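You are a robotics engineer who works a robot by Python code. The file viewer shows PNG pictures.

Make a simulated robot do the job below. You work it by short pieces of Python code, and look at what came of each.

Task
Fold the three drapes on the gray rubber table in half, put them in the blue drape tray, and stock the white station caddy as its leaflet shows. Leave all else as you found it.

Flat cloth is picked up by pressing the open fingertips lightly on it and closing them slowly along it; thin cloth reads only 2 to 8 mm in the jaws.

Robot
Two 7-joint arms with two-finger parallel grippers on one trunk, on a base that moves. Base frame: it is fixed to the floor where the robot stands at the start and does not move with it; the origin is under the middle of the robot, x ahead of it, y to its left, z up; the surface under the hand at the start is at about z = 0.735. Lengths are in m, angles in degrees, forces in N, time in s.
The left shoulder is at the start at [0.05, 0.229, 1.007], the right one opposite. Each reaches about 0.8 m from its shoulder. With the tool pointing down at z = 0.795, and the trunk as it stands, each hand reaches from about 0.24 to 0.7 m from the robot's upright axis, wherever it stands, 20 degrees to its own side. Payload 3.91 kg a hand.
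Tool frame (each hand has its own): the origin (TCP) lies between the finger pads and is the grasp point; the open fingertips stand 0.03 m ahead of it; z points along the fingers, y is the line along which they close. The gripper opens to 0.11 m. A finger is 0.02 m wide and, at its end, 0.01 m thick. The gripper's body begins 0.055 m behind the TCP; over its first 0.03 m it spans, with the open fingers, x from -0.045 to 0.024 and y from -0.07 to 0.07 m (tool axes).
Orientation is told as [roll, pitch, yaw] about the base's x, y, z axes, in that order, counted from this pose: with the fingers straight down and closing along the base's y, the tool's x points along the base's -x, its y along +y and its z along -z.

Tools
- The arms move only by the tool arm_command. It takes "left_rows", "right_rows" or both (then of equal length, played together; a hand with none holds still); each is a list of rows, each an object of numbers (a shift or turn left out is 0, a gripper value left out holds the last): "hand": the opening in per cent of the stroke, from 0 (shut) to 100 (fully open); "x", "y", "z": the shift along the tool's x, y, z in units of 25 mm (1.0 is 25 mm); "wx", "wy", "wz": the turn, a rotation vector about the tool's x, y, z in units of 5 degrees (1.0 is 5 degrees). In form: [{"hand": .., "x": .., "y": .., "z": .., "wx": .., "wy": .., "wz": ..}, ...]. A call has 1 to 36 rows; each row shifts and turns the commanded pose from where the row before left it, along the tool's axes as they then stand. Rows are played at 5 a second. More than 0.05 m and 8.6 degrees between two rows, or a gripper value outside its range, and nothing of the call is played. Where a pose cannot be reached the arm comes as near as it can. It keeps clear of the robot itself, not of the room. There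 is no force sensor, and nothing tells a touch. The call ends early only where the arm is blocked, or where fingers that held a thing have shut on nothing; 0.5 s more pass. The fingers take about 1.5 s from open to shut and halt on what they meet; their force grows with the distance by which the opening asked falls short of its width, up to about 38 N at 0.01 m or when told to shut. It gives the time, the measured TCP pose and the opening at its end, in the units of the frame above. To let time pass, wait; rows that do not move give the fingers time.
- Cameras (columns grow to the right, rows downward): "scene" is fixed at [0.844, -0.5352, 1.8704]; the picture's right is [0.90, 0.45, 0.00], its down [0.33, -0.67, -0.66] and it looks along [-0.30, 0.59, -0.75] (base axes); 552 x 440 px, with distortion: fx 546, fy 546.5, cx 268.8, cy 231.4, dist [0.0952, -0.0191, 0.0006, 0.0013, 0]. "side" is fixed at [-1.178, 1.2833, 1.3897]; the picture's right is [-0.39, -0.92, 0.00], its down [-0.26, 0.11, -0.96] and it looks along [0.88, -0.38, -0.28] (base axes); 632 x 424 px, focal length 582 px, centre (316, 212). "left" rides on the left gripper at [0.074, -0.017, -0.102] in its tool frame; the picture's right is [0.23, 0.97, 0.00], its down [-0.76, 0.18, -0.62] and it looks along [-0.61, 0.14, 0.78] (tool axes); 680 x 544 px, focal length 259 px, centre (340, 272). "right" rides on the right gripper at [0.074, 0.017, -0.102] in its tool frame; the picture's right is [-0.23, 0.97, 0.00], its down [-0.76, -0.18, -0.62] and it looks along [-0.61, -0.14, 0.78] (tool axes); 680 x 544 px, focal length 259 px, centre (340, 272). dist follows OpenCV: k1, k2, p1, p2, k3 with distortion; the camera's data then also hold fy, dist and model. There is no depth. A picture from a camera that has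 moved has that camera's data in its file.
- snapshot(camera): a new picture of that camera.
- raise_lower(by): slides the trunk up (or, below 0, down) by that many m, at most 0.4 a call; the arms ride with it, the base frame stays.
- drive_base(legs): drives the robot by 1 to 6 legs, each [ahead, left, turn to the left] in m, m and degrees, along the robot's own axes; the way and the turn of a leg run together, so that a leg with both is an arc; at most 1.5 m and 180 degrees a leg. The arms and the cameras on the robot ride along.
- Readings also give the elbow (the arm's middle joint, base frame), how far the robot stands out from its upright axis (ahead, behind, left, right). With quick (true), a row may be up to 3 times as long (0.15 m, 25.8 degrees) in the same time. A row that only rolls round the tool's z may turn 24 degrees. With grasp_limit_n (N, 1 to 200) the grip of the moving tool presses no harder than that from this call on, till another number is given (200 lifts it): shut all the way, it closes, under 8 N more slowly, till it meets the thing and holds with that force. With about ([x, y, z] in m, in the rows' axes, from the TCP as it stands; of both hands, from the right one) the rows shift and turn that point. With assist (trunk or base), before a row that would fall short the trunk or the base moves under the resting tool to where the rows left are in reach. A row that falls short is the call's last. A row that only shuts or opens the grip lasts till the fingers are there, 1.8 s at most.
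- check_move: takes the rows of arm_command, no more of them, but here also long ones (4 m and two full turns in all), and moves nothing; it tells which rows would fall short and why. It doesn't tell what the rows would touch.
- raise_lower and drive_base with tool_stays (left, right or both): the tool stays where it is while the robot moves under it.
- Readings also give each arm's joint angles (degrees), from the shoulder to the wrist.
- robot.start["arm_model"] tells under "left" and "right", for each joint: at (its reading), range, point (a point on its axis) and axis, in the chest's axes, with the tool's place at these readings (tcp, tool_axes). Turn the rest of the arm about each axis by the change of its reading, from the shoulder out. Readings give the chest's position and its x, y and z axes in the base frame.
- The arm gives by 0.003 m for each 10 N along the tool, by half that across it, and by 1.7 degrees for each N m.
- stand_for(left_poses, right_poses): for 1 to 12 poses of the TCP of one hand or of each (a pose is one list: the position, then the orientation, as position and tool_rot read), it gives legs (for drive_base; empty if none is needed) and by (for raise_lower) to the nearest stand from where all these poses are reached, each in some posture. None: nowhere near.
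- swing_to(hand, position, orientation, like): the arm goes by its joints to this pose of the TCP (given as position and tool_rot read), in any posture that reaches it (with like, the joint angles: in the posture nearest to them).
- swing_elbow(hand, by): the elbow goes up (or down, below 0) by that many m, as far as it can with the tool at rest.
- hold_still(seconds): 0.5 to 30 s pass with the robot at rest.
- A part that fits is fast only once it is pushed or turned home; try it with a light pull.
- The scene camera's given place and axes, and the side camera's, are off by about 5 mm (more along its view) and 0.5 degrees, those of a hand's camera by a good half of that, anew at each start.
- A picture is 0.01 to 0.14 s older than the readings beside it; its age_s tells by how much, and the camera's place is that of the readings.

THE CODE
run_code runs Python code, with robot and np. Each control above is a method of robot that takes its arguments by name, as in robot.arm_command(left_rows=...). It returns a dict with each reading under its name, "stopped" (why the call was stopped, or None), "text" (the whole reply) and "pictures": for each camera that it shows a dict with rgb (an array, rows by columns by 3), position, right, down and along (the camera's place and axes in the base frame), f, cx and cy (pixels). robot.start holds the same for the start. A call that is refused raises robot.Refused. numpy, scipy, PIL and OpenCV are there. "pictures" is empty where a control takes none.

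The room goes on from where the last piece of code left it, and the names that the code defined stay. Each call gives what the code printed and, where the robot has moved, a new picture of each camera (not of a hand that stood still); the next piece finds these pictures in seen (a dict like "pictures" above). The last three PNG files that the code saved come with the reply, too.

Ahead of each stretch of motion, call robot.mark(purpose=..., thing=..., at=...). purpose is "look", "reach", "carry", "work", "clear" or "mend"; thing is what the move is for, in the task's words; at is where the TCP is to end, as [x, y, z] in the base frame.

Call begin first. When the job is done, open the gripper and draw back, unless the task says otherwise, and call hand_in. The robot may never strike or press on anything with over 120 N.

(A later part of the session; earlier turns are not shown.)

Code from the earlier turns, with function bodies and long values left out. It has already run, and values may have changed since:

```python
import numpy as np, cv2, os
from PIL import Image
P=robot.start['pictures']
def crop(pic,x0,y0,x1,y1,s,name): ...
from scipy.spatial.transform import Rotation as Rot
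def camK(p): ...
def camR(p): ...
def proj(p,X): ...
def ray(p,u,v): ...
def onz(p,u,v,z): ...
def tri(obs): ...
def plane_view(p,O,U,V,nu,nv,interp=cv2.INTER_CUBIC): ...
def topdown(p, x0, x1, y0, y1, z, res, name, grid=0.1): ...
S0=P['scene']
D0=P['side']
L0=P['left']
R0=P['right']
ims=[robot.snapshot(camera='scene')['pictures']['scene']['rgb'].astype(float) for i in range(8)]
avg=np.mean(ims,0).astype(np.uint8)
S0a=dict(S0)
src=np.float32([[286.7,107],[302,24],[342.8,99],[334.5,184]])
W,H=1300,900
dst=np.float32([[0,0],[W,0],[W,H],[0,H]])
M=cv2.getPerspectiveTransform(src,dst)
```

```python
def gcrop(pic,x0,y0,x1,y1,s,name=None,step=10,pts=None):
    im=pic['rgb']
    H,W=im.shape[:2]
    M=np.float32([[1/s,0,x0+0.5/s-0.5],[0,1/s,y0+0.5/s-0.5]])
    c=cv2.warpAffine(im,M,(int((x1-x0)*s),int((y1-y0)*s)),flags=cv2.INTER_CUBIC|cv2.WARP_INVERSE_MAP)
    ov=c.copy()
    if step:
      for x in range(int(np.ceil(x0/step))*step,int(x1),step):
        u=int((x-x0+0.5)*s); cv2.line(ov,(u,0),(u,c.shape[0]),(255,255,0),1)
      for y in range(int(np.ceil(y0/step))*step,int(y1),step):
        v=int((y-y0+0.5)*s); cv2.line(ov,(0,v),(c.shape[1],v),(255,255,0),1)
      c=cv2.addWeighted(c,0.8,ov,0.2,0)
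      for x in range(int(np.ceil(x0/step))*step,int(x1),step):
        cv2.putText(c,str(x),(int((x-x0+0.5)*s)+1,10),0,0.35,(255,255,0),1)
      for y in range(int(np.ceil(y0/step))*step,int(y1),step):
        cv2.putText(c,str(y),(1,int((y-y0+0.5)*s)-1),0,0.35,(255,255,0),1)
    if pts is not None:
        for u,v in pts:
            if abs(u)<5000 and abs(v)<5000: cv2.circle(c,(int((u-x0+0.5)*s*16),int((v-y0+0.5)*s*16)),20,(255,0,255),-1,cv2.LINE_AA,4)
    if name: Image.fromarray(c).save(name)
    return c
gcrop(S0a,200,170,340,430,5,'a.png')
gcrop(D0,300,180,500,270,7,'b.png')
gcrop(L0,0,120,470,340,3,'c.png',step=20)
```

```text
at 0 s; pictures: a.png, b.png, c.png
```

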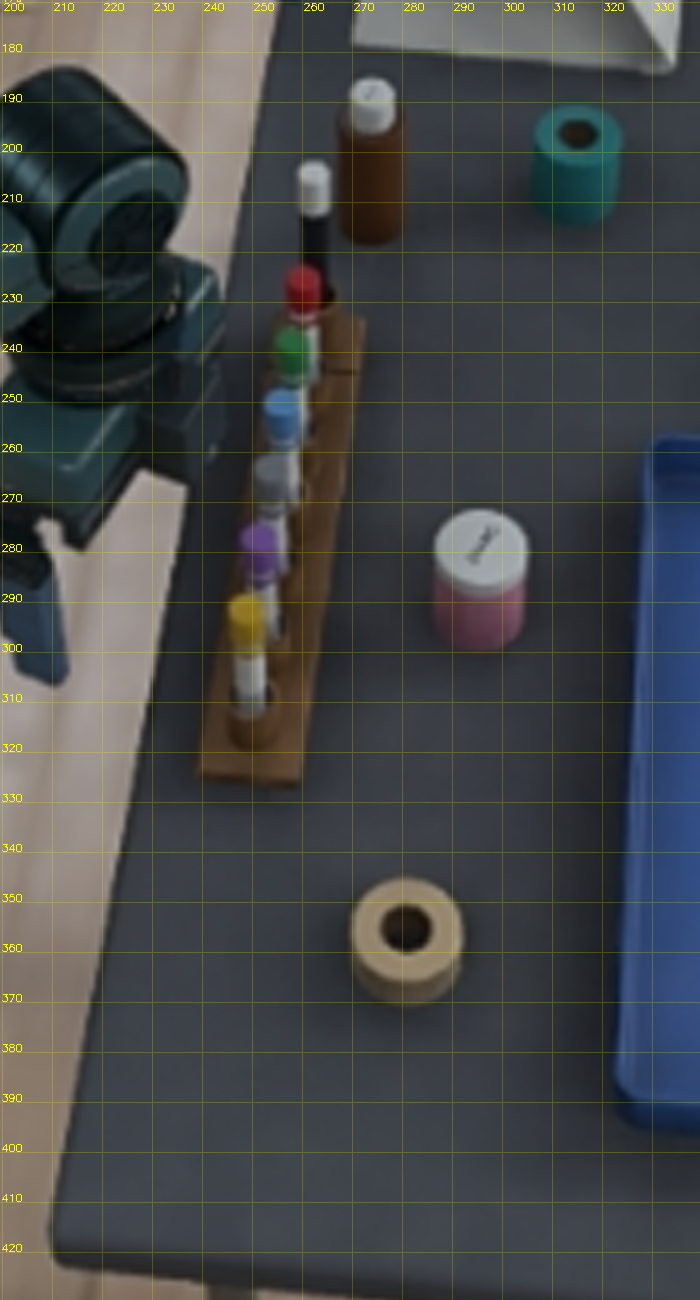

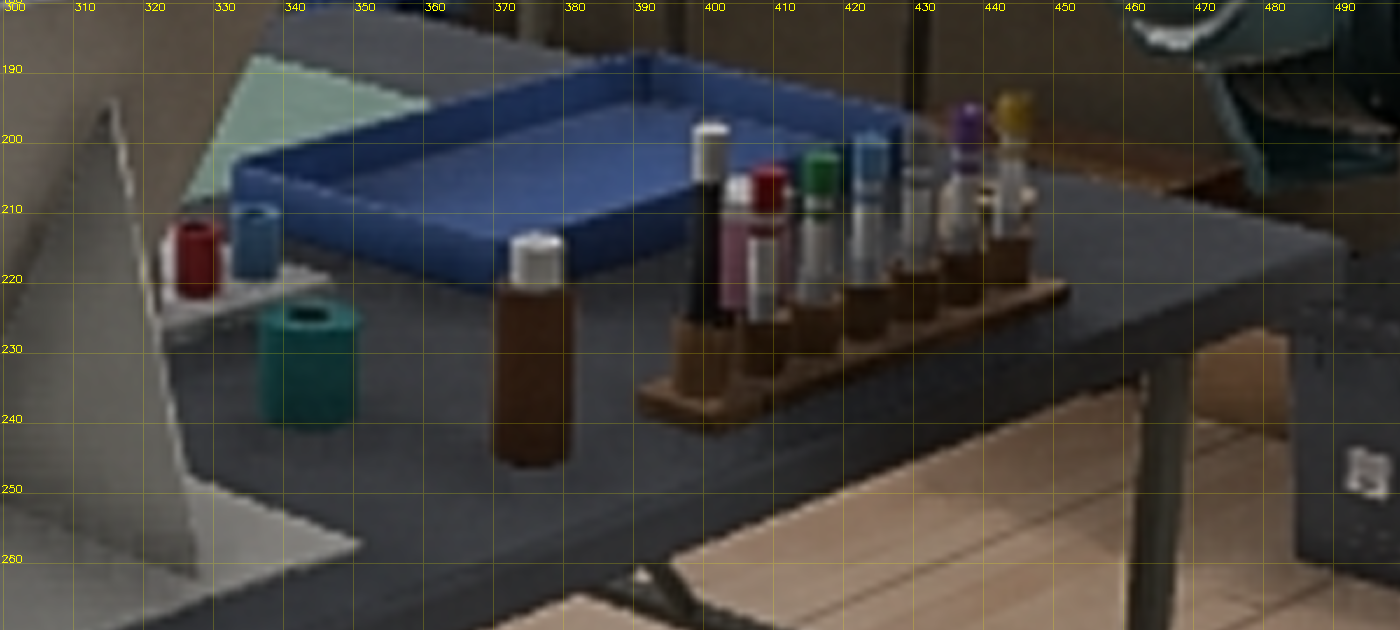

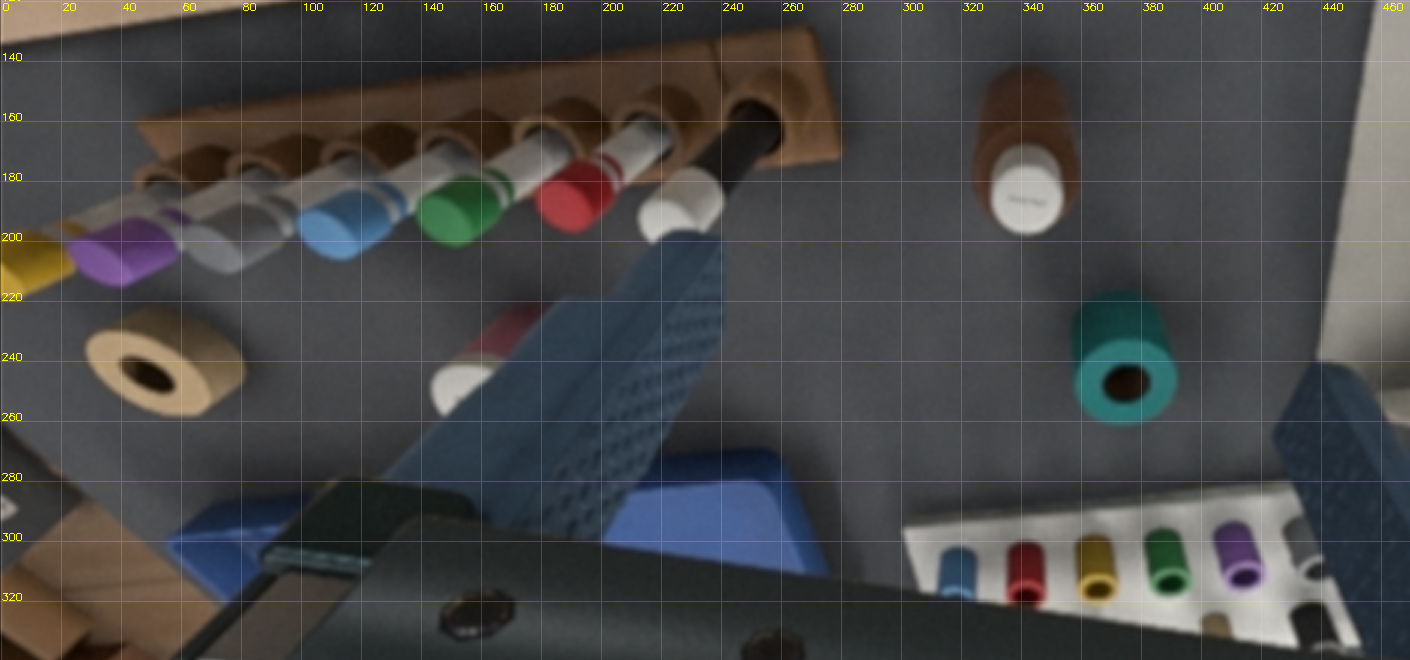

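```python
from scipy.optimize import least_squares
obs={
'R0':dict(ty=(420.5,163.6),tp=(463.1,138.2),tgy=(510.8,109.6),tb=(564.5,77.4),tg=(626.5,40.2),jar=(509.9,182.5),tan=(364.2,232.8),rk_nb=(374.8,132.8),rk_nf=(392.5,167.6),cd_nb=(630.8,193.9),cd_nf=(629.6,263.9)),
'L0':dict(tp=(33.3,207.3),tgy=(71,202.7),tb=(109.3,197.7),tg=(149,193.7),tr=(188,189.7),mk=(221.7,193.7),bot=(342,186.3),teal=(375,247),tan=(49,244.3),rk_nb=(45.7,160),rk_ff=(280.3,172.3),cd_nb=(301,296.3),lf_nb=(458,117),s3=(365.7,316),s4=(390,313.3),s5=(414.7,312)),
'S':dict(ty=(249,291.2),tp=(251.4,276.8),tgy=(254,262.8),tb=(256,250.2),tg=(258,237.4),tr=(260.2,225.4),mk=(262.4,204.4),bot=(274.2,188.4),teal=(315.2,196.4),jar=(295.8,279.2),tan=(280.8,355.4),rk_nb=(239.2,323.8),rk_nf=(259.2,325.4),rk_ff=(272.6,233.4),lf_nb=(269.8,178.2),cd_nb=(353.9,245.8),cd_nf=(411.9,250.7),s1=(366.9,228.8),s2=(366.9,217.3),s3=(366.9,206.1),s4=(366.7,195.1),s5=(366.7,184.6),org=(386.3,87),lf_tf=(301.8,24.2),lf_bf=(342.3,98.5)),
'D':dict(ty=(444.6,193.4),tp=(437.9,194.9),tb=(423.7,199.1),tg=(416.7,201.4),tr=(409.4,203.9),mk=(401,198),bot=(376.3,214),teal=(343.9,224.6),rk_nb=(452.1,220.1),rk_ff=(390.6,235.6),lf_nb=(351.3,257.1),s1=(336.1,209.3),s2=(327.9,211.9),org=(167.7,247),lf_tf=(224,196.2),lf_bf=(198.8,275.5)),
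}
cams=dict(R0=R0,L0=L0,S=S0a,D=D0)
def adj(p,d):
    q=dict(p); R=camR(p)@Rot.from_rotvec(d[3:6]).as_matrix().T
    q['position']=p['position']+d[:3]; q['right'],q['down'],q['along']=R; return q
def BA(cams,obs,sig):
    names=sorted({k for o in obs.values() for k in o}); cn=list(obs)
    names=[n for n in names if sum(n in o for o in obs.values())>1]
    X0=np.array([tri([(cams[c],*obs[c][n]) for c in cn if n in obs[c]])[0] for n in names])
    def f(x):
        d=x[:6*len(cn)].reshape(-1,6); X=x[6*len(cn):].reshape(-1,3); r=[]
        for i,c in enumerate(cn):
            q=adj(cams[c],d[i]); ks=[k for k in obs[c] if k in names]
            r.append(((proj(q,X[[names.index(k) for k in ks]])-np.array([obs[c][k] for k in ks]))/0.5).ravel())
            r.append(d[i,:3]/sig[c][0]); r.append(d[i,3:]/np.radians(sig[c][1]))
        return np.concatenate(r)
    s=least_squares(f,np.r_[np.zeros(6*len(cn)),X0.ravel()],loss='soft_l1',x_scale='jac')
    d=s.x[:6*len(cn)].reshape(-1,6); X=dict(zip(names,s.x[6*len(cn):].reshape(-1,3)))
    out={c:adj(cams[c],d[i]) for i,c in enumerate(cn)}
    for i,c in enumerate(cn):
        e=np.array([proj(out[c],X[k])[0]-obs[c][k] for k in obs[c] if k in X]); print(c,np.round(d[i,:3]*1000,1),np.round(np.degrees(d[i,3:]),2),'rms',np.sqrt((e**2).mean()).round(2))
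    return out,X
CA,X=BA(cams,obs,dict(R0=(.003,.4),L0=(.003,.4),S=(.006,.5),D=(.006,.5)))
for k,v in X.items(): print(k,v.round(4))
```

```text
R0 [ 1.2 -1.2  2.8] [-0.09 -0.13 -0.18] rms 0.12
L0 [-0.7  0.8 -0.9] [ 0.62  0.34 -0.12] rms 0.16
S [-0.4  1.4 -3.3] [-0.59 -0.12  0.16] rms 0.23
D [-1.5 -0.1 -1.9] [ 0.51  0.24 -0.07] rms 0.22
bot [0.3849 0.4084 0.8396]
cd_nb [0.6304 0.3913 0.7481]
cd_nf [0.7694 0.4434 0.7497]
jar [0.5496 0.1939 0.7943]
lf_bf [0.3567 0.9929 0.7407]
lf_nb [0.3091 0.5328 0.7389]
lf_tf [0.2163 0.9412 1.0014]
mk [0.4004 0.3073 0.8782]
org [0.4865 1.0526 0.7904]
rk_ff [0.4175 0.3352 0.7472]
rk_nb [0.4693 0.0477 0.7466]
rk_nf [0.5156 0.0645 0.747 ]
s1 [0.6463 0.4281 0.7875]
s2 [0.632  0.4673 0.7868]
s3 [0.6176 0.5077 0.7853]
s4 [0.6025 0.5473 0.7847]
s5 [0.5885 0.5868 0.7859]
tan [0.5973 0.0108 0.7597]
tb [0.4435 0.191  0.849 ]
teal [0.4769 0.4787 0.7863]
tg [0.4301 0.2291 0.8491]
tgy [0.457  0.1535 0.8492]
tp [0.4705 0.1158 0.8492]
tr [0.4174 0.266  0.8494]
ty [0.4841 0.0781 0.848 ]
at 0 s; pictures: none, as the robot has not moved
```

```python
TH=np.radians(19.7)
RT=Rot.from_euler('z',TH).as_matrix()
def W(u,v,z=0.): return RT@np.array([u,v,z])
def T(p): return RT.T@np.array(p)
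ZT=0.737
dS=np.r_[CA['S']['position']-S0['position'], Rot.from_matrix(camR(CA['S']).T@camR(S0)).as_rotvec()]
dD=np.r_[CA['D']['position']-D0['position'], Rot.from_matrix(camR(CA['D']).T@camR(D0)).as_rotvec()]
def fixS(p): return adj(p,dS)
def fixD(p): return adj(p,dD)
print(proj(fixS(S0),X['org']),proj(CA['S'],X['org']))
def tview(p,u0,u1,v0,v1,z,res,name=None,grid=0.05,pts=None):
    nu=int((u1-u0)/res); nv=int((v1-v0)/res)
    im=plane_view(p,W(u0,v1,z),W(res,0),W(0,-res),nu,nv).copy()
    if grid:
        ov=im.copy()
        for x in np.arange(np.ceil(u0/grid)*grid,u1,grid):
            a=int(round((x-u0)/res)); cv2.line(ov,(a,0),(a,nv),(255,255,0),1)
        for y in np.arange(np.ceil(v0/grid)*grid,v1,grid):
            a=int(round((v1-y)/res)); cv2.line(ov,(0,a),(nu,a),(255,255,0),1)
        im=cv2.addWeighted(im,0.8,ov,0.2,0)
        for x in np.arange(np.ceil(u0/grid)*grid,u1,grid):
            cv2.putText(im,('%.3f'%x).rstrip('0'),(int(round((x-u0)/res))+1,10),0,0.35,(255,255,0),1)
        for y in np.arange(np.ceil(v0/grid)*grid,v1,grid):
            cv2.putText(im,('%.3f'%y).rstrip('0'),(1,int(round((v1-y)/res))-2),0,0.35,(255,255,0),1)
    if pts is not None:
        for q in pts: cv2.drawMarker(im,(int(round((q[0]-u0)/res)),int(round((v1-q[1])/res))),(255,0,255),cv2.MARKER_CROSS,10,1)
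    if name: Image.fromarray(im).save(name)
    return im
tview(CA['S'],0.35,1.25,-0.4,1.05,ZT,0.0011,'a.png')
for k,v in X.items(): print(k,T(v).round(4))
```

```text
[[386.46770144  86.76291356]] [[386.46770144  86.76291356]]
bot [0.5001 0.2547 0.8396]
cd_nb [0.7254 0.1559 0.7481]
cd_nf [0.8738 0.1581 0.7497]
jar [ 0.5828 -0.0027  0.7943]
lf_bf [0.6705 0.8145 0.7407]
lf_nb [0.4707 0.3974 0.7389]
lf_tf [0.5209 0.8133 1.0014]
mk [0.4806 0.1543 0.8782]
org [0.8128 0.827  0.7904]
rk_ff [0.5061 0.1748 0.7472]
rk_nb [ 0.458  -0.1133  0.7466]
rk_nf [ 0.5072 -0.1131  0.747 ]
s1 [0.7527 0.1852 0.7875]
s2 [0.7526 0.2269 0.7868]
s3 [0.7526 0.2698 0.7853]
s4 [0.7518 0.3122 0.7847]
s5 [0.7519 0.3541 0.7859]
tan [ 0.566  -0.1912  0.7597]
tb [0.482  0.0303 0.849 ]
teal [0.6104 0.2899 0.7863]
tg [0.4822 0.0707 0.8491]
tgy [ 0.482  -0.0095  0.8492]
tp [ 0.482  -0.0496  0.8492]
tr [0.4827 0.1097 0.8494]
ty [ 0.4821 -0.0896  0.848 ]
at 0 s; pictures: a.png
```

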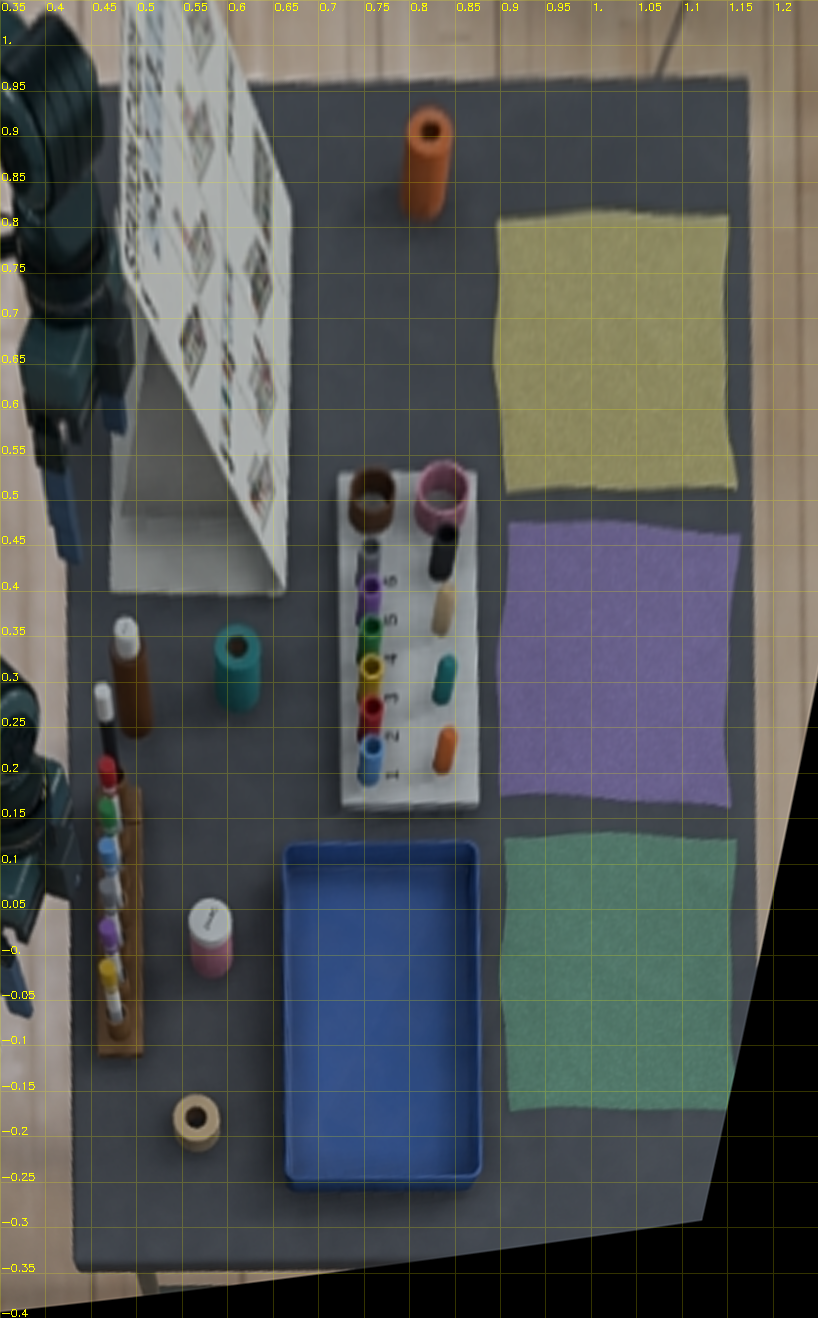

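```python
import time
a=tview(CA['L0'],-0.5,2.5,-2.3,0.2,0,0.005,None,grid=0.25)
b=tview(CA['R0'],-0.5,2.5,-2.3,0.2,0,0.005,None,grid=0.25)
c=tview(CA['D'],-0.5,2.5,-2.3,0.2,0,0.005,None,grid=0.25)
d=tview(CA['D'],-0.5,2.5,-2.3,0.2,0.74,0.005,None,grid=0.25)
Image.fromarray(np.vstack([np.hstack([a,b]),np.hstack([c,d])])).save('a.png')
# body side outline on the plane y=0 and y=0.12
def sideview(p,y):
    im=plane_view(p,[-0.4,y,1.4],[0.002,0,0],[0,0,-0.002],450,650).copy()
    for x in np.arange(-0.4,0.5,0.1): cv2.line(im,(int((x+0.4)/0.002),0),(int((x+0.4)/0.002),650),(255,255,0) if abs(x)>0.01 else (255,0,0),1)
    for z in np.arange(0.2,1.4,0.1): cv2.line(im,(0,int((1.4-z)/0.002)),(450,int((1.4-z)/0.002)),(255,255,0),1); cv2.putText(im,'%.1f'%z,(0,int((1.4-z)/0.002)),0,0.4,(255,255,255))
    return im
Image.fromarray(np.hstack([sideview(CA['D'],0),sideview(CA['D'],0.12),sideview(CA['S'],-0.12)])).save('b.png')
def rpy(R):
    return Rot.from_matrix(R@np.diag([-1,1,-1])).as_euler('xyz',degrees=True)
def Rof(r): return Rot.from_euler('xyz',r,degrees=True).as_matrix()@np.diag([-1.,1,-1])
print(Rof(robot.start['left_tool_rot']).T.round(4),Rof(robot.start['right_tool_rot']).T.round(4))
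r=robot.stand_for(left_poses=[list(W(1.13,-0.14,0.77))+[0,0,199.7],list(W(0.9,-0.14,0.77))+[0,0,199.7]],right_poses=[list(W(1.13,0.1,0.77))+[0,0,199.7],list(W(0.9,0.1,0.77))+[0,0,199.7]])
print(r)
```

```text
[[-1.     -0.0035  0.    ]
 [-0.0035  1.     -0.0035]
 [ 0.     -0.0035 -1.    ]] [[-1.     -0.0017  0.0017]
 [-0.0017  1.      0.0052]
 [-0.0018  0.0052 -1.    ]]
{'stopped': None, 'text': 'legs: None\nby: None', 'legs': None, 'by': None, 'pictures': {}}
at 0 s; pictures: scene, side, a.png, b.png
```

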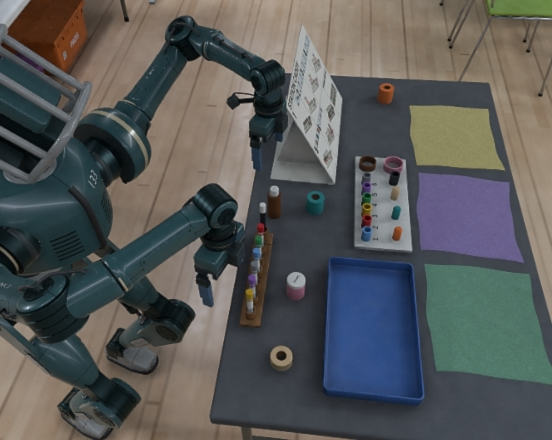

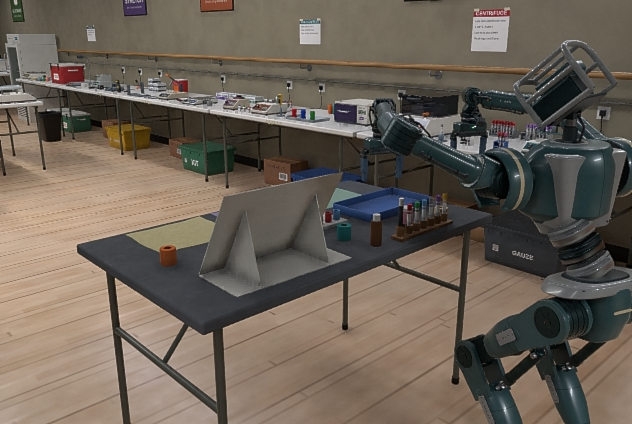

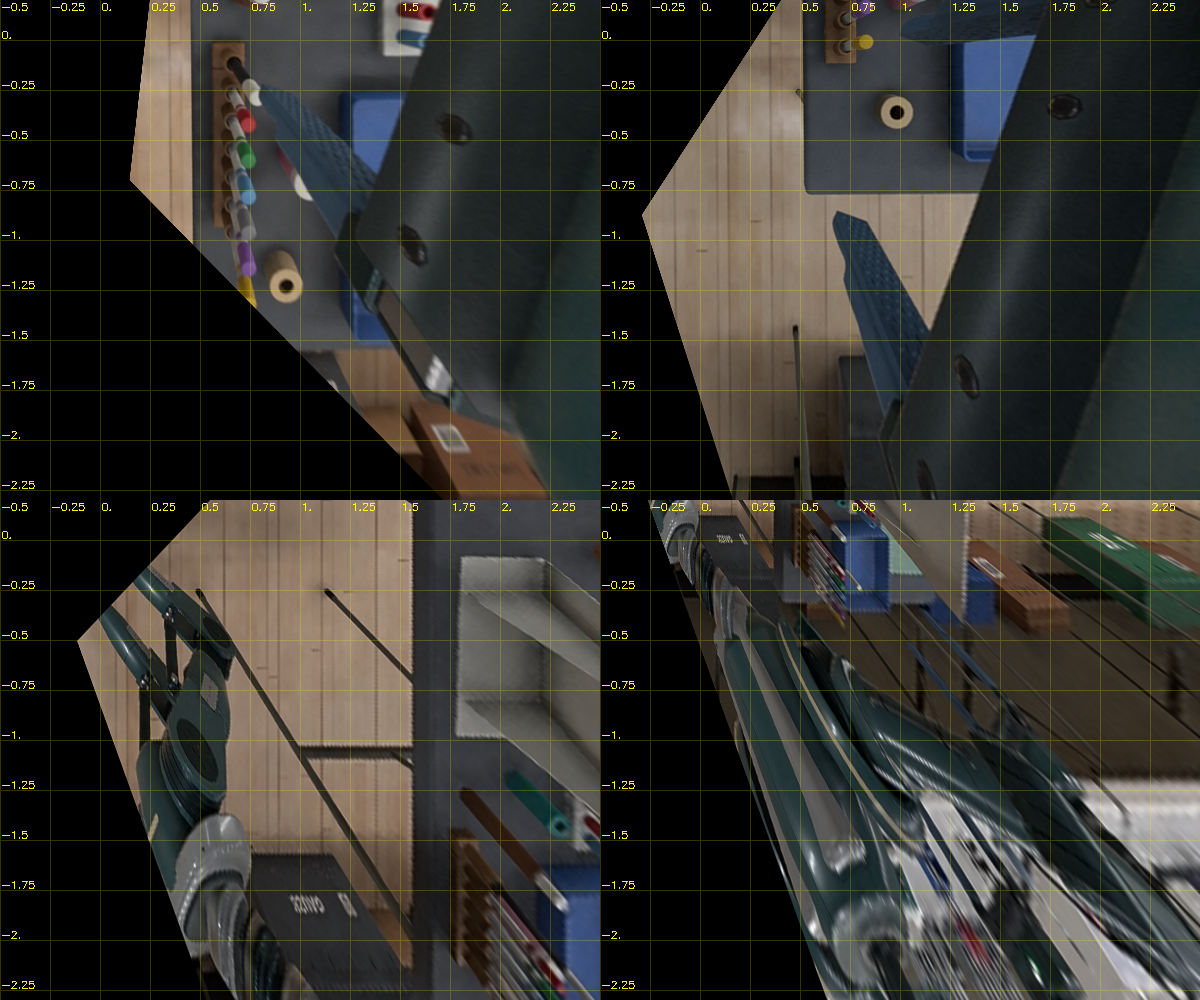

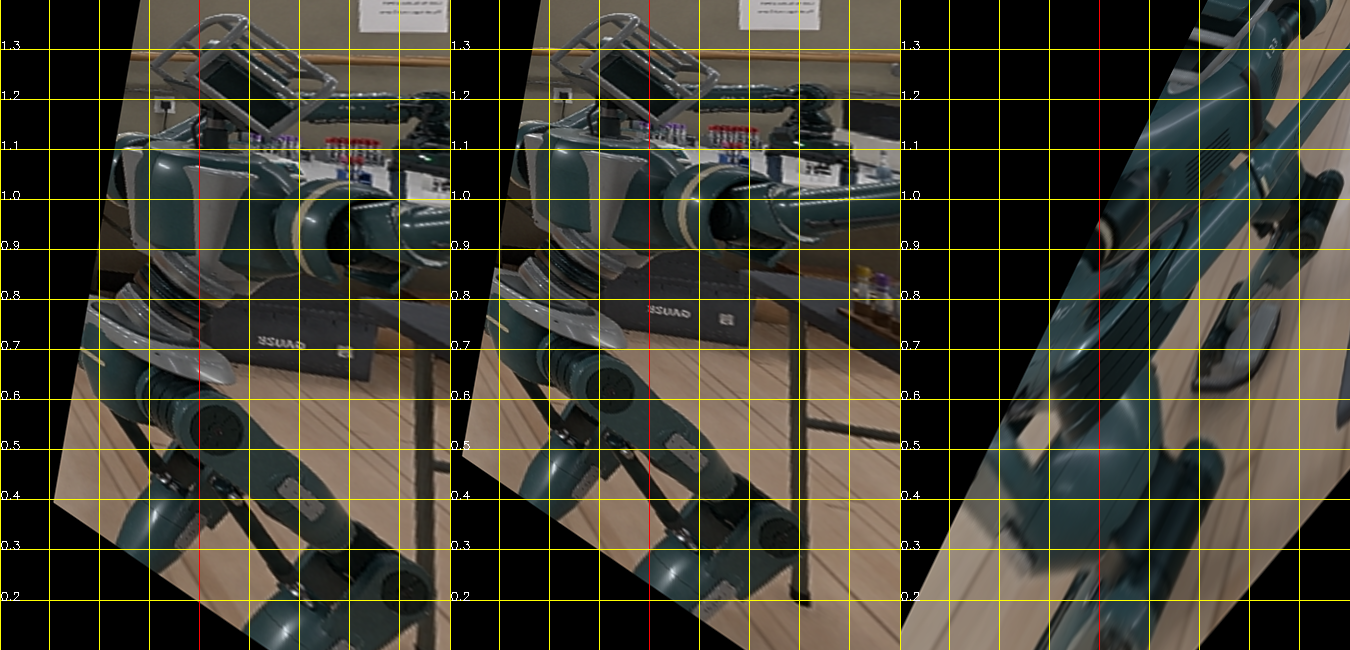

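```python
from scipy.spatial.transform import Slerp
ST=dict(robot.start)
def upd(r):
    for k,v in r.items():
        if k not in('pictures','text'): ST[k]=v
    return r
def pose(h): return np.array(ST[h+'_position'],float),Rof(ST[h+'_tool_rot'])
def Rz(a): return Rot.from_euler('z',a,degrees=True).as_matrix()
def Ry(a): return Rot.from_euler('y',a,degrees=True).as_matrix()
def Rx(a): return Rot.from_euler('x',a,degrees=True).as_matrix()
DOWN=np.diag([-1.,1,-1])
def TR(yaw,tv=0,tu=0):
    # tool down, yaw in table axes, then leaned about table v (tv) and table u (tu)
    return RT@Rx(tu)@Ry(tv)@Rz(yaw)@DOWN
def row(p0,R0,p1,R1,hand=None):
    d=R0.T@(p1-p0)/0.025; w=np.degrees(Rot.from_matrix(R0.T@R1).as_rotvec())/5
    r=dict(x=d[0],y=d[1],z=d[2],wx=w[0],wy=w[1],wz=w[2]); r={k:float(round(v,5)) for k,v in r.items()}
    if hand is not None: r['hand']=float(np.clip(hand,0,100))
    return r
def rows_of(start,path):
    out=[];p,R=start
    for q in path:
        out.append(row(p,R,q[0],q[1],q[2] if len(q)>2 else None)); p,R=q[0],q[1]
    return out
AM=robot.start['arm_model']
def fk(h,q,full=False):
    m=AM[h]; R=np.eye(3); t=np.zeros(3); pts=[]
    for i in range(7):
        a=np.array(m['axis'][i]);a=a/np.linalg.norm(a); c=np.array(m['point'][i]); pts.append(R@c+t)
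        Ri=Rot.from_rotvec(a*np.radians(q[i]-m['at'][i])).as_matrix()
        t=R@(c-Ri@c)+t; R=R@Ri
    p=R@np.array(m['tcp'])+t; Rt=R@np.array(m['tool_axes']).T
    return (p,Rt,pts) if full else (p,Rt)
def chest():
    return np.array(ST['chest position']),np.array(ST['chest axes']).T
def baseT():
    c,A=chest(); t=T(c); return t[0],t[1],np.degrees(np.arctan2(A[1,0],A[0,0])-TH)
def virt(p,R,stand,dz=0):
    # pose as it would lie relative to the robot if it stood at stand (u,v,heading in table axes)
    c,A=chest(); As=RT@Rz(stand[2]); cs=W(stand[0],stand[1],c[2]+dz)
    return c+A@As.T@(p-cs), A@As.T@R
def chk(stand=None,dz=0,**paths):
    a={}
    for h,pa in paths.items():
        if stand is not None: pa=[virt(q[0],q[1],stand,dz) for q in pa]
        a[h+'_rows']=rows_of(pose(h),pa)
    return robot.check_move(**a)['text']
def foldtest(stand,vc,dz=0):
    out={}
    for h,s in(('left',-1),('right',1)):
        out[h]=[(W(u,vc+s*0.115,z),TR(90)) for u,z in[(1.12,0.85),(1.12,0.765),(1.02,0.87),(0.9,0.77),(1.025,0.765)]]
    return chk(stand,dz,**out)
for st,vc in[((1.42,0.13,180),-0.02),((1.42,0.13,180),0.32),((1.42,0.66,180),0.66)]:
    print(st,vc,foldtest(st,vc))
```

```text
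(1.42, 0.13, 180) -0.02 every row is in reach
(1.42, 0.13, 180) 0.32 left hand would fall short: row 1, 2, 3, 4, 5 (row 1: joint 1, 2 at its end (1 is at the shoulder); short by 0.167 m and 30.0 degrees; another posture of the arm reaches the last pose; with assist the robot looks for a place from which the rows are in reach)
(1.42, 0.66, 180) 0.66 left hand would fall short: row 2, 4, 5 (row 2: joint 1, 2 at its end (1 is at the shoulder); short by 0.012 m and 0.0 degrees; another posture of the arm reaches the last pose; with assist the robot looks for a place from which the rows are in reach)
at 0 s; pictures: scene, side
```

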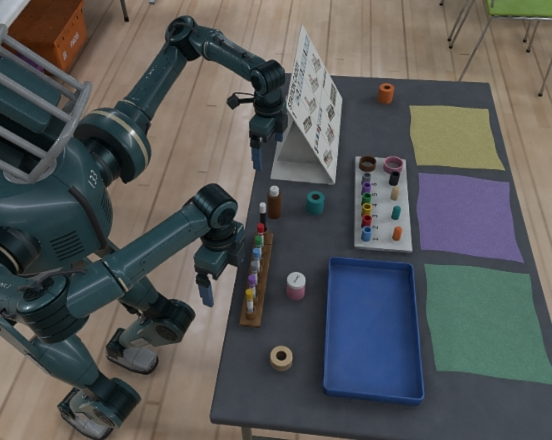

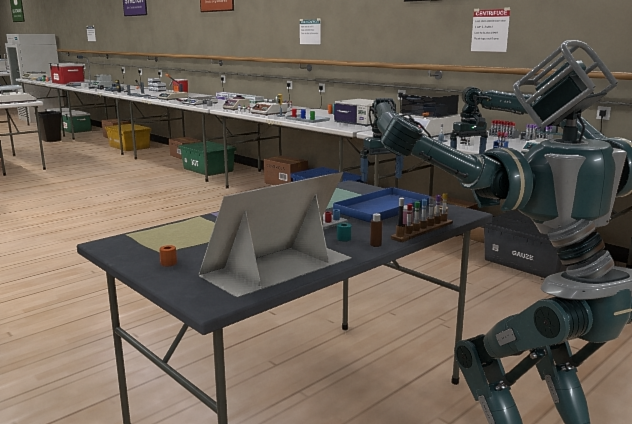

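```python
def ik(h,p,R,q0,wq=0.002,wlim=0.0):
    # p,R in chest axes
    rg=np.array(AM[h]['range']); q0=np.array(q0,float)
    def f(q):
        pp,RR=fk(h,q)
        return np.r_[(pp-p)*1000,np.degrees(Rot.from_matrix(R.T@RR).as_rotvec())*3,(q-q0)*wq*10]
    s=least_squares(f,np.clip(q0,rg[:,0]+3.1,rg[:,1]-3.1),bounds=(rg[:,0]+3,rg[:,1]-3))
    pp,RR,pts=fk(h,s.x,True)
    return s.x,np.linalg.norm(s.fun[:6]),pts[3]
def inchest(p,R,stand,cz):
    As=RT@Rz(stand[2]); cs=W(stand[0],stand[1],cz); return As.T@(p-cs),As.T@R
rng=np.random.default_rng(0)
for h,s in(('left',-1),('right',1)):
    p,R=inchest(W(1.12,s*0.115,0.765),TR(90),(1.44,0,180),1.007)
    rg=np.array(AM[h]['range'])
    sol=[]
    for i in range(30):
        q,e,el=ik(h,p,R,rng.uniform(rg[:,0],rg[:,1])*0.7+0.3*rg.mean(1))
        if e<1: sol.append(np.r_[q,el*100])
    sol=np.array(sol); print(h); print(sol[np.argsort(sol[:,-1])].round(0).astype(int))
```

```text
left
[[  52   35  -61  129   68 -112   -8   26   39  -16]
 [  52   35  -61  129   68 -112   -8   26   39  -16]
 [  52   35  -61  129   68 -112   -8   26   39  -16]
 [  52   35  -61  129   68 -112   -8   26   39  -16]
 [  52   35  -61  129   68 -112   -8   26   39  -16]]
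right
[[  87   40  -98  129  -98   84    0   30  -41   -2]
 [  89   40 -100  129  -97   82    0   30  -41   -1]
 [  99   38 -110  129  -94   74    1   30  -40    3]
 [ 107   34 -119  129  -91   66    1   31  -39    7]
 [ 130   15 -144  129  -75   37   -3   29  -30   18]]
at 0 s; pictures: none, as the robot has not moved
```

```python
def leg(a,b):
    th=np.radians(b[2]-a[2]); d=(Rz(a[2]).T@np.array([b[0]-a[0],b[1]-a[1],0]))[:2]
    if abs(th)<1e-6: return [float(d[0]),float(d[1]),0.]
    V=np.array([[np.sin(th),-(1-np.cos(th))],[1-np.cos(th),np.sin(th)]])/th
    t=np.linalg.solve(V,d); return [float(t[0]),float(t[1]),float(np.degrees(th))]
def simleg(a,l,n=10):
    out=[]
    for s in np.linspace(0,1,n+1)[1:]:
        th=np.radians(l[2])*s+1e-9
        V=np.array([[np.sin(th),-(1-np.cos(th))],[1-np.cos(th),np.sin(th)]])/th
        d=Rz(a[2])[:2,:2]@V@(np.array(l[:2])*s); out.append((a[0]+d[0],a[1]+d[1],a[2]+l[2]*s))
    return out
def clear(wps):
    for a,b in zip(wps,wps[1:]):
        l=leg(a,b); print('leg',np.round(l,3))
        for s in simleg(a,l,5):
            dt=np.hypot(max(0.425-s[0],0,s[0]-1.178),max(-0.335-s[1],0,s[1]-0.96))
            kn=[np.array(s[:2])+Rz(s[2])[:2,:2]@np.array([0.26,y]) for y in(-0.2,0,0.2)]
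            dl=min(np.linalg.norm(k-np.array(g)) for k in kn for g in[(0.48,-0.26),(1.12,-0.26),(0.48,0.885),(1.12,0.885)])
            hs=[(np.array(s[:2])+Rz(s[2])[:2,:2]@(chest()[1].T@(pose(h)[0]-chest()[0]))[:2]).round(2) for h in('left','right')]
            print('  ',np.round(s,2),'table',round(dt,2),'knee-leg',round(dl,2),hs)
WP=[(0,0,-19.7),(0.2,-0.62,40),(0.8,-0.82,90),(1.48,-0.55,146),(1.47,0.06,180)]
clear(WP)
robot.mark(purpose='reach',thing='green drape',at=list(W(1.12,-0.02,0.85)))
r=upd(robot.drive_base(legs=[leg(WP[0],WP[1])])); print(r['text']); print(baseT())
```

```text
leg [ 0.092 -0.676 59.7  ]
   [-0.01 -0.14 -7.76] table 0.44 knee-leg 0.25 [array([0.41, 0.21]), array([ 0.45, -0.19])]
   [-0.   -0.27  4.18] table 0.43 knee-leg 0.22 [array([0.34, 0.15]), array([ 0.47, -0.23])]
   [ 0.04 -0.4  16.12] table 0.39 knee-leg 0.2 [array([0.29, 0.09]), array([ 0.49, -0.27])]
   [ 0.11 -0.52 28.06] table 0.37 knee-leg 0.2 [array([0.25, 0.01]), array([ 0.52, -0.29])]
   [ 0.2  -0.62 40.  ] table 0.36 knee-leg 0.21 [array([ 0.23, -0.08]), array([ 0.56, -0.32])]
leg [ 0.075 -0.649 50.   ]
   [ 0.3 -0.7 50. ] table 0.39 knee-leg 0.2 [array([ 0.23, -0.16]), array([ 0.6 , -0.34])]
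   [ 0.42 -0.76 60.  ] table 0.43 knee-leg 0.21 [array([ 0.26, -0.24]), array([ 0.65, -0.36])]
   [ 0.54 -0.8  70.  ] table 0.47 knee-leg 0.23 [array([ 0.29, -0.32]), array([ 0.7 , -0.36])]
   [ 0.67 -0.82 80.  ] table 0.49 knee-leg 0.28 [array([ 0.34, -0.39]), array([ 0.75, -0.36])]
   [ 0.8  -0.82 90.  ] table 0.48 knee-leg 0.32 [array([ 0.4 , -0.45]), array([ 0.8 , -0.35])]
leg [-0.084 -0.757 56.   ]
   [  0.95  -0.82 101.2 ] table 0.49 knee-leg 0.27 [array([ 0.49, -0.54]), array([ 0.86, -0.36])]
   [  1.1   -0.79 112.4 ] table 0.46 knee-leg 0.23 [array([ 0.59, -0.6 ]), array([ 0.92, -0.36])]
   [  1.24  -0.74 123.6 ] table 0.41 knee-leg 0.21 [array([ 0.71, -0.65]), array([ 0.98, -0.35])]
   [  1.37  -0.66 134.8 ] table 0.37 knee-leg 0.22 [array([ 0.83, -0.67]), array([ 1.04, -0.33])]
   [  1.48  -0.55 146.  ] table 0.37 knee-leg 0.2 [array([ 0.95, -0.67]), array([ 1.09, -0.29])]
leg [ 0.191 -0.589 34.   ]
   [  1.51  -0.43 152.8 ] table 0.34 knee-leg 0.16 [array([ 0.99, -0.61]), array([ 1.09, -0.22])]
   [  1.52  -0.31 159.6 ] table 0.34 knee-leg 0.16 [array([ 1.03, -0.55]), array([ 1.08, -0.15])]
   [  1.52  -0.18 166.4 ] table 0.34 knee-leg 0.11 [array([ 1.06, -0.48]), array([ 1.06, -0.08])]
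   [ 1.500e+00 -6.000e-02  1.732e+02] table 0.32 knee-leg 0.1 [array([ 1.09, -0.41]), array([ 1.04, -0.01])]
   [1.47e+00 6.00e-02 1.80e+02] table 0.29 knee-leg 0.15 [array([ 1.1 , -0.34]), array([1.  , 0.06])]
time_s: 6.4
left_position: [0.2606, -0.0181, 0.9894]
left_tool_rot: [-0.2, 0.0, 58.3]
left_finger_gap: 0.1098
left_joint angles: [-9.4, 115.6, 23.8, 105.2, 118.1, -95.0, 24.3]
left_elbow: [0.023, -0.199, 1.143]
right_position: [0.6471, -0.1443, 0.9977]
right_tool_rot: [0.3, 0.1, 58.1]
right_finger_gap: 0.1098
right_joint angles: [115.6, 9.2, -93.3, 73.8, -65.6, 97.5, -114.4]
right_elbow: [0.7969, -0.401, 1.1392]
trunk travel left (down, up): [-0.227, 0.276]
robot x, y, heading: [0.4067, -0.5427, 57.9]
stands out: [0.51, 0.3, 0.58, 0.32]
chest position: [0.4033, -0.544, 1.0068]
chest axes: [[0.5288, 0.8487, -0.0003], [-0.8487, 0.5288, 0.0004], [0.0005, 0.0001, 1.0]]
cut short: leg 1
(np.float64(0.19631525014053824), np.float64(-0.6481104940997776), np.float64(38.37418071546245))
at 6 s; pictures: scene, right, left, side
```

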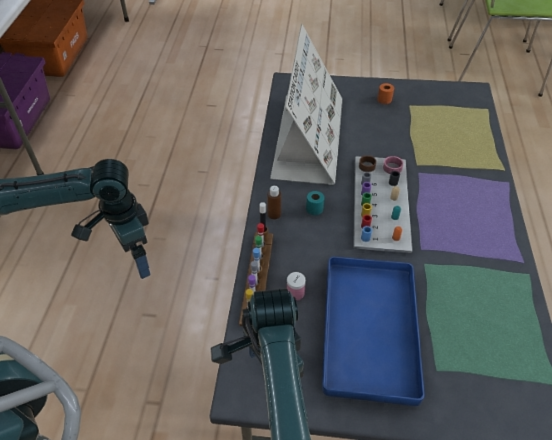

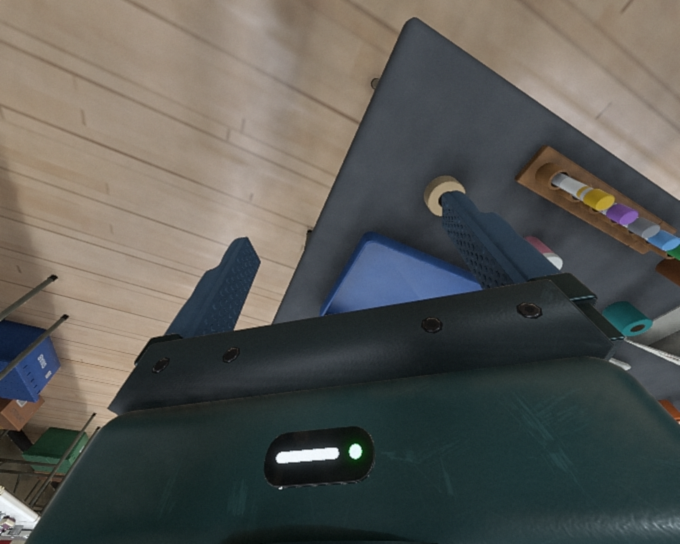

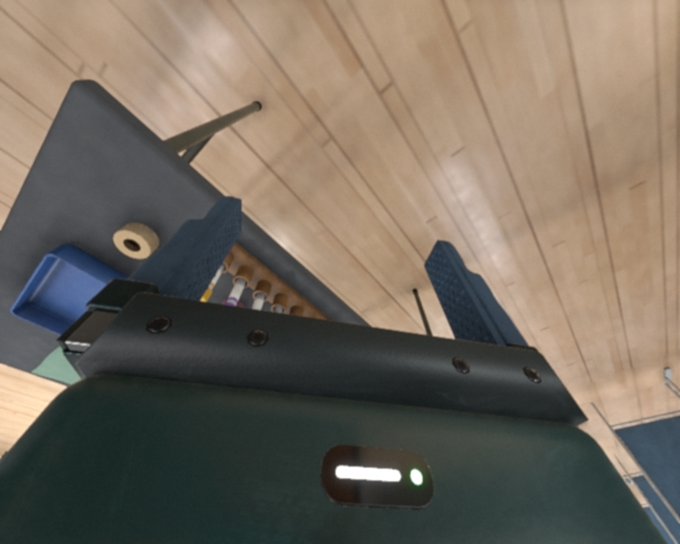

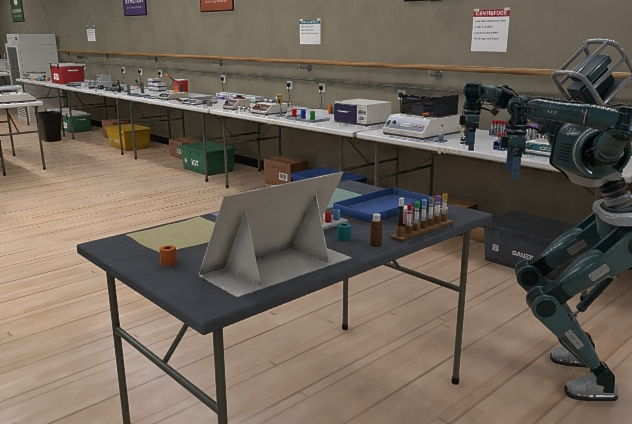

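```python
print(r['stopped'], r.get('cut short'))
PICS={'L0':L0,'R0':R0}
def keep(tag,pics):
    for k,v in pics.items(): PICS[k[0].upper()+tag if k in('left','right') else ('S' if k=='scene' else 'D')+tag]=dict(v,st=dict(ST))
keep('1',seen)
WP=[baseT(),(0.8,-0.82,90),(1.5,-0.53,148)]
robot.mark(purpose='reach',thing='green drape',at=list(W(1.12,-0.02,0.85)))
r=upd(robot.drive_base(legs=[leg(a,b) for a,b in zip(WP,WP[1:])])); print(r['text']); print(baseT())
```

```text
None leg 1
time_s: 19.5
left_position: [1.1494, -0.3112, 0.9894]
left_tool_rot: [-0.2, -0.1, 168.7]
left_finger_gap: 0.1098
left_joint angles: [-9.4, 115.6, 23.8, 105.2, 118.1, -95.0, 24.3]
left_elbow: [1.4019, -0.471, 1.1431]
right_position: [1.1334, 0.0952, 0.9979]
right_tool_rot: [0.3, 0.1, 168.5]
right_finger_gap: 0.1098
right_joint angles: [115.6, 9.2, -93.3, 73.8, -65.6, 97.5, -114.4]
right_elbow: [1.3221, 0.325, 1.1389]
trunk travel left (down, up): [-0.227, 0.276]
robot x, y, heading: [1.5931, 0.0084, 168.3]
stands out: [0.51, 0.3, 0.58, 0.32]
chest position: [1.5927, 0.0057, 1.0067]
chest axes: [[-0.9796, 0.2007, 0.0002], [-0.2007, -0.9796, -0.0001], [0.0001, -0.0001, 1.0]]
cut short: leg 1, 2
(np.float64(1.5014015796951443), np.float64(-0.5315252359850141), np.float64(148.72149728237517))
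at 20 s; pictures: scene, right, left, side
```

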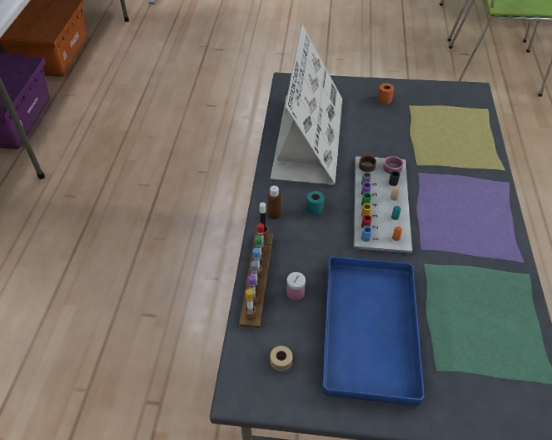

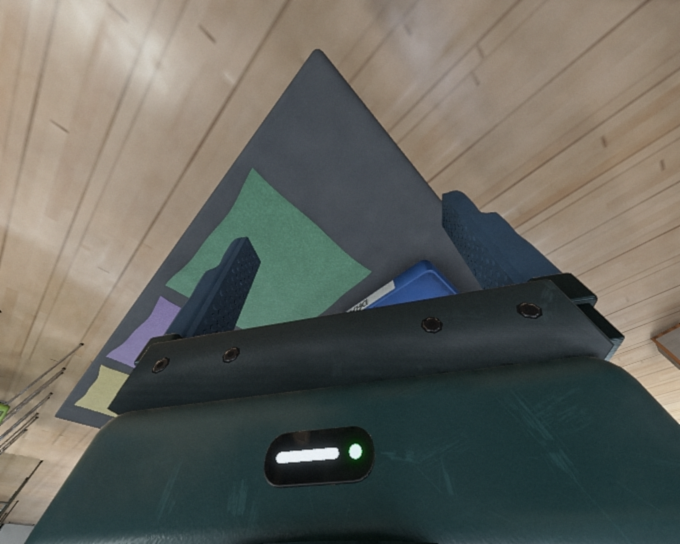

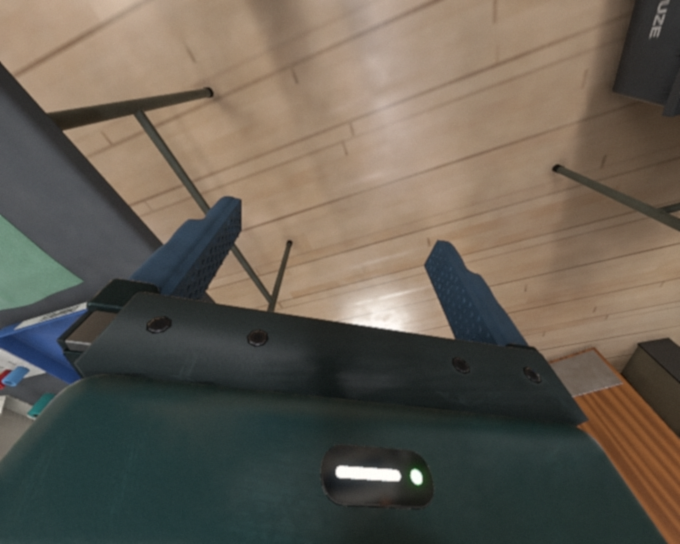

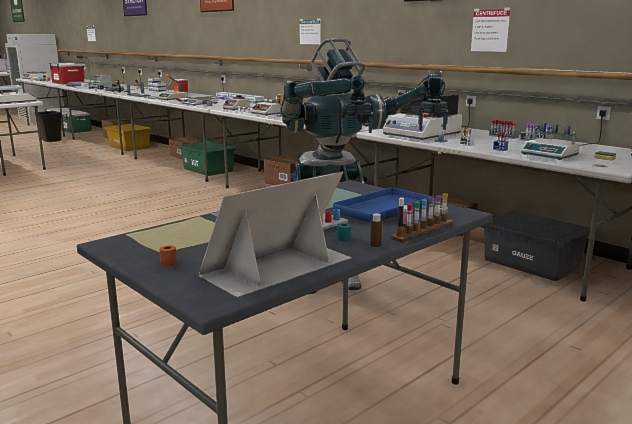

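```python
keep('2',seen)
WP=[baseT(),(1.475,-0.02,180)]
clear(WP)
robot.mark(purpose='reach',thing='green drape',at=list(W(1.12,-0.02,0.85)))
r=upd(robot.drive_base(legs=[leg(a,b) for a,b in zip(WP,WP[1:])])); print(r['text']); print(baseT())
```

```text
leg [ 0.165 -0.492 31.279]
   [  1.52  -0.43 154.98] table 0.35 knee-leg 0.17 [array([ 1.01, -0.63]), array([ 1.09, -0.24])]
   [  1.52  -0.33 161.23] table 0.35 knee-leg 0.16 [array([ 1.05, -0.58]), array([ 1.08, -0.18])]
   [  1.52  -0.22 167.49] table 0.34 knee-leg 0.14 [array([ 1.07, -0.53]), array([ 1.06, -0.13])]
   [ 1.5000e+00 -1.2000e-01  1.7374e+02] table 0.32 knee-leg 0.11 [array([ 1.09, -0.48]), array([ 1.04, -0.07])]
   [ 1.47e+00 -2.00e-02  1.80e+02] table 0.3 knee-leg 0.1 [array([ 1.1 , -0.42]), array([ 1.01, -0.02])]
time_s: 24.3
left_position: [1.1851, -0.0379, 0.9893]
left_tool_rot: [-0.2, 0.0, -159.5]
left_finger_gap: 0.1098
left_joint angles: [-9.4, 115.6, 23.8, 105.2, 118.1, -95.0, 24.3]
left_elbow: [1.4841, -0.0399, 1.143]
right_position: [0.9572, 0.2987, 0.9979]
right_tool_rot: [0.3, 0.1, -159.7]
right_finger_gap: 0.1098
right_joint angles: [115.6, 9.2, -93.3, 73.8, -65.6, 97.5, -114.4]
right_elbow: [0.9962, 0.594, 1.1391]
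trunk travel left (down, up): [-0.227, 0.276]
robot x, y, heading: [1.3938, 0.4633, -159.7]
stands out: [0.51, 0.3, 0.58, 0.32]
chest position: [1.3947, 0.465, 1.0068]
chest axes: [[-0.9381, -0.3465, -0.0002], [0.3465, -0.9381, -0.0001], [-0.0001, -0.0002, 1.0]]
(np.float64(1.4698182640160824), np.float64(-0.03236295358507487), np.float64(-179.4276048949371))
at 24 s; pictures: scene, right, left, side
```

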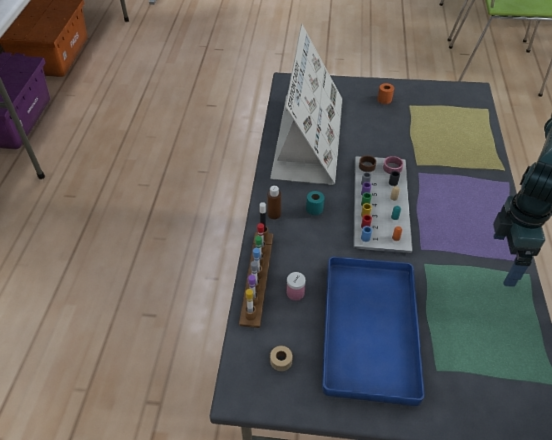

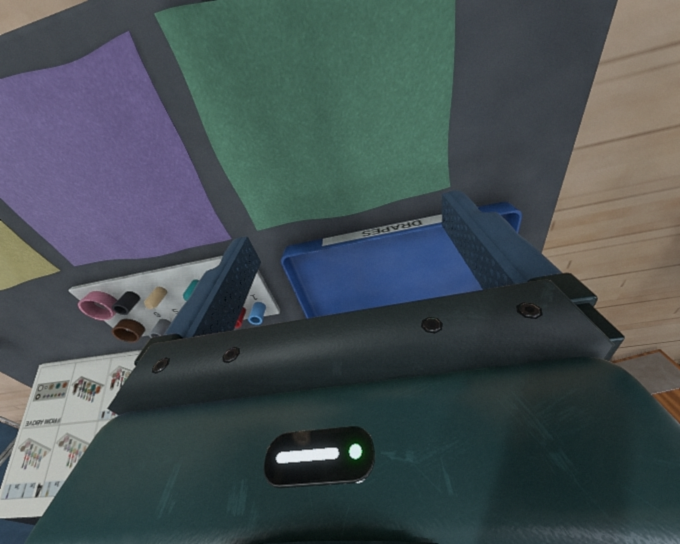

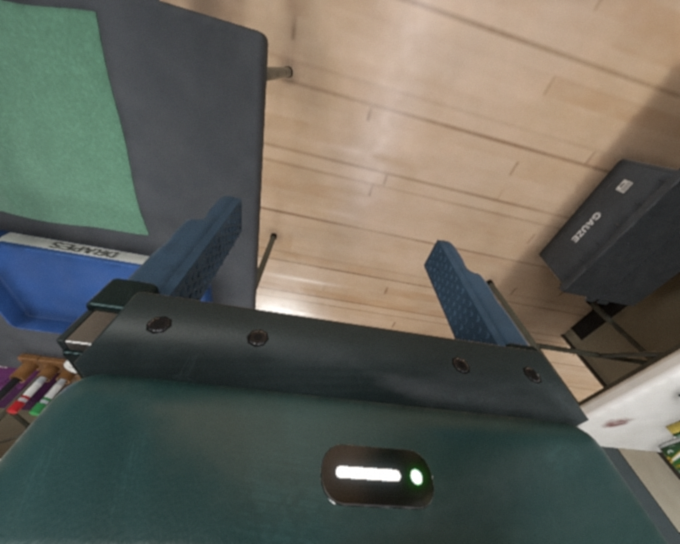

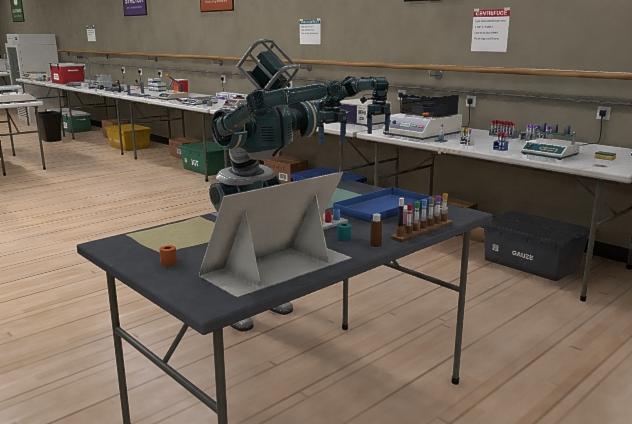

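```python
keep('3',seen)
gcrop(PICS['R3'],0,0,540,350,2.6,'a.png',step=20)
gcrop(PICS['S2'],400,90,552,400,4.2,'b.png',step=10)
a=gcrop(PICS['R2'],50,150,450,440,2.2,None,step=20)
b=gcrop(PICS['L3'],0,0,250,290,2.2,None,step=20)
Image.fromarray(np.hstack([a,b])).save('c.png')
```

```text
at 24 s; pictures: a.png, b.png, c.png
```

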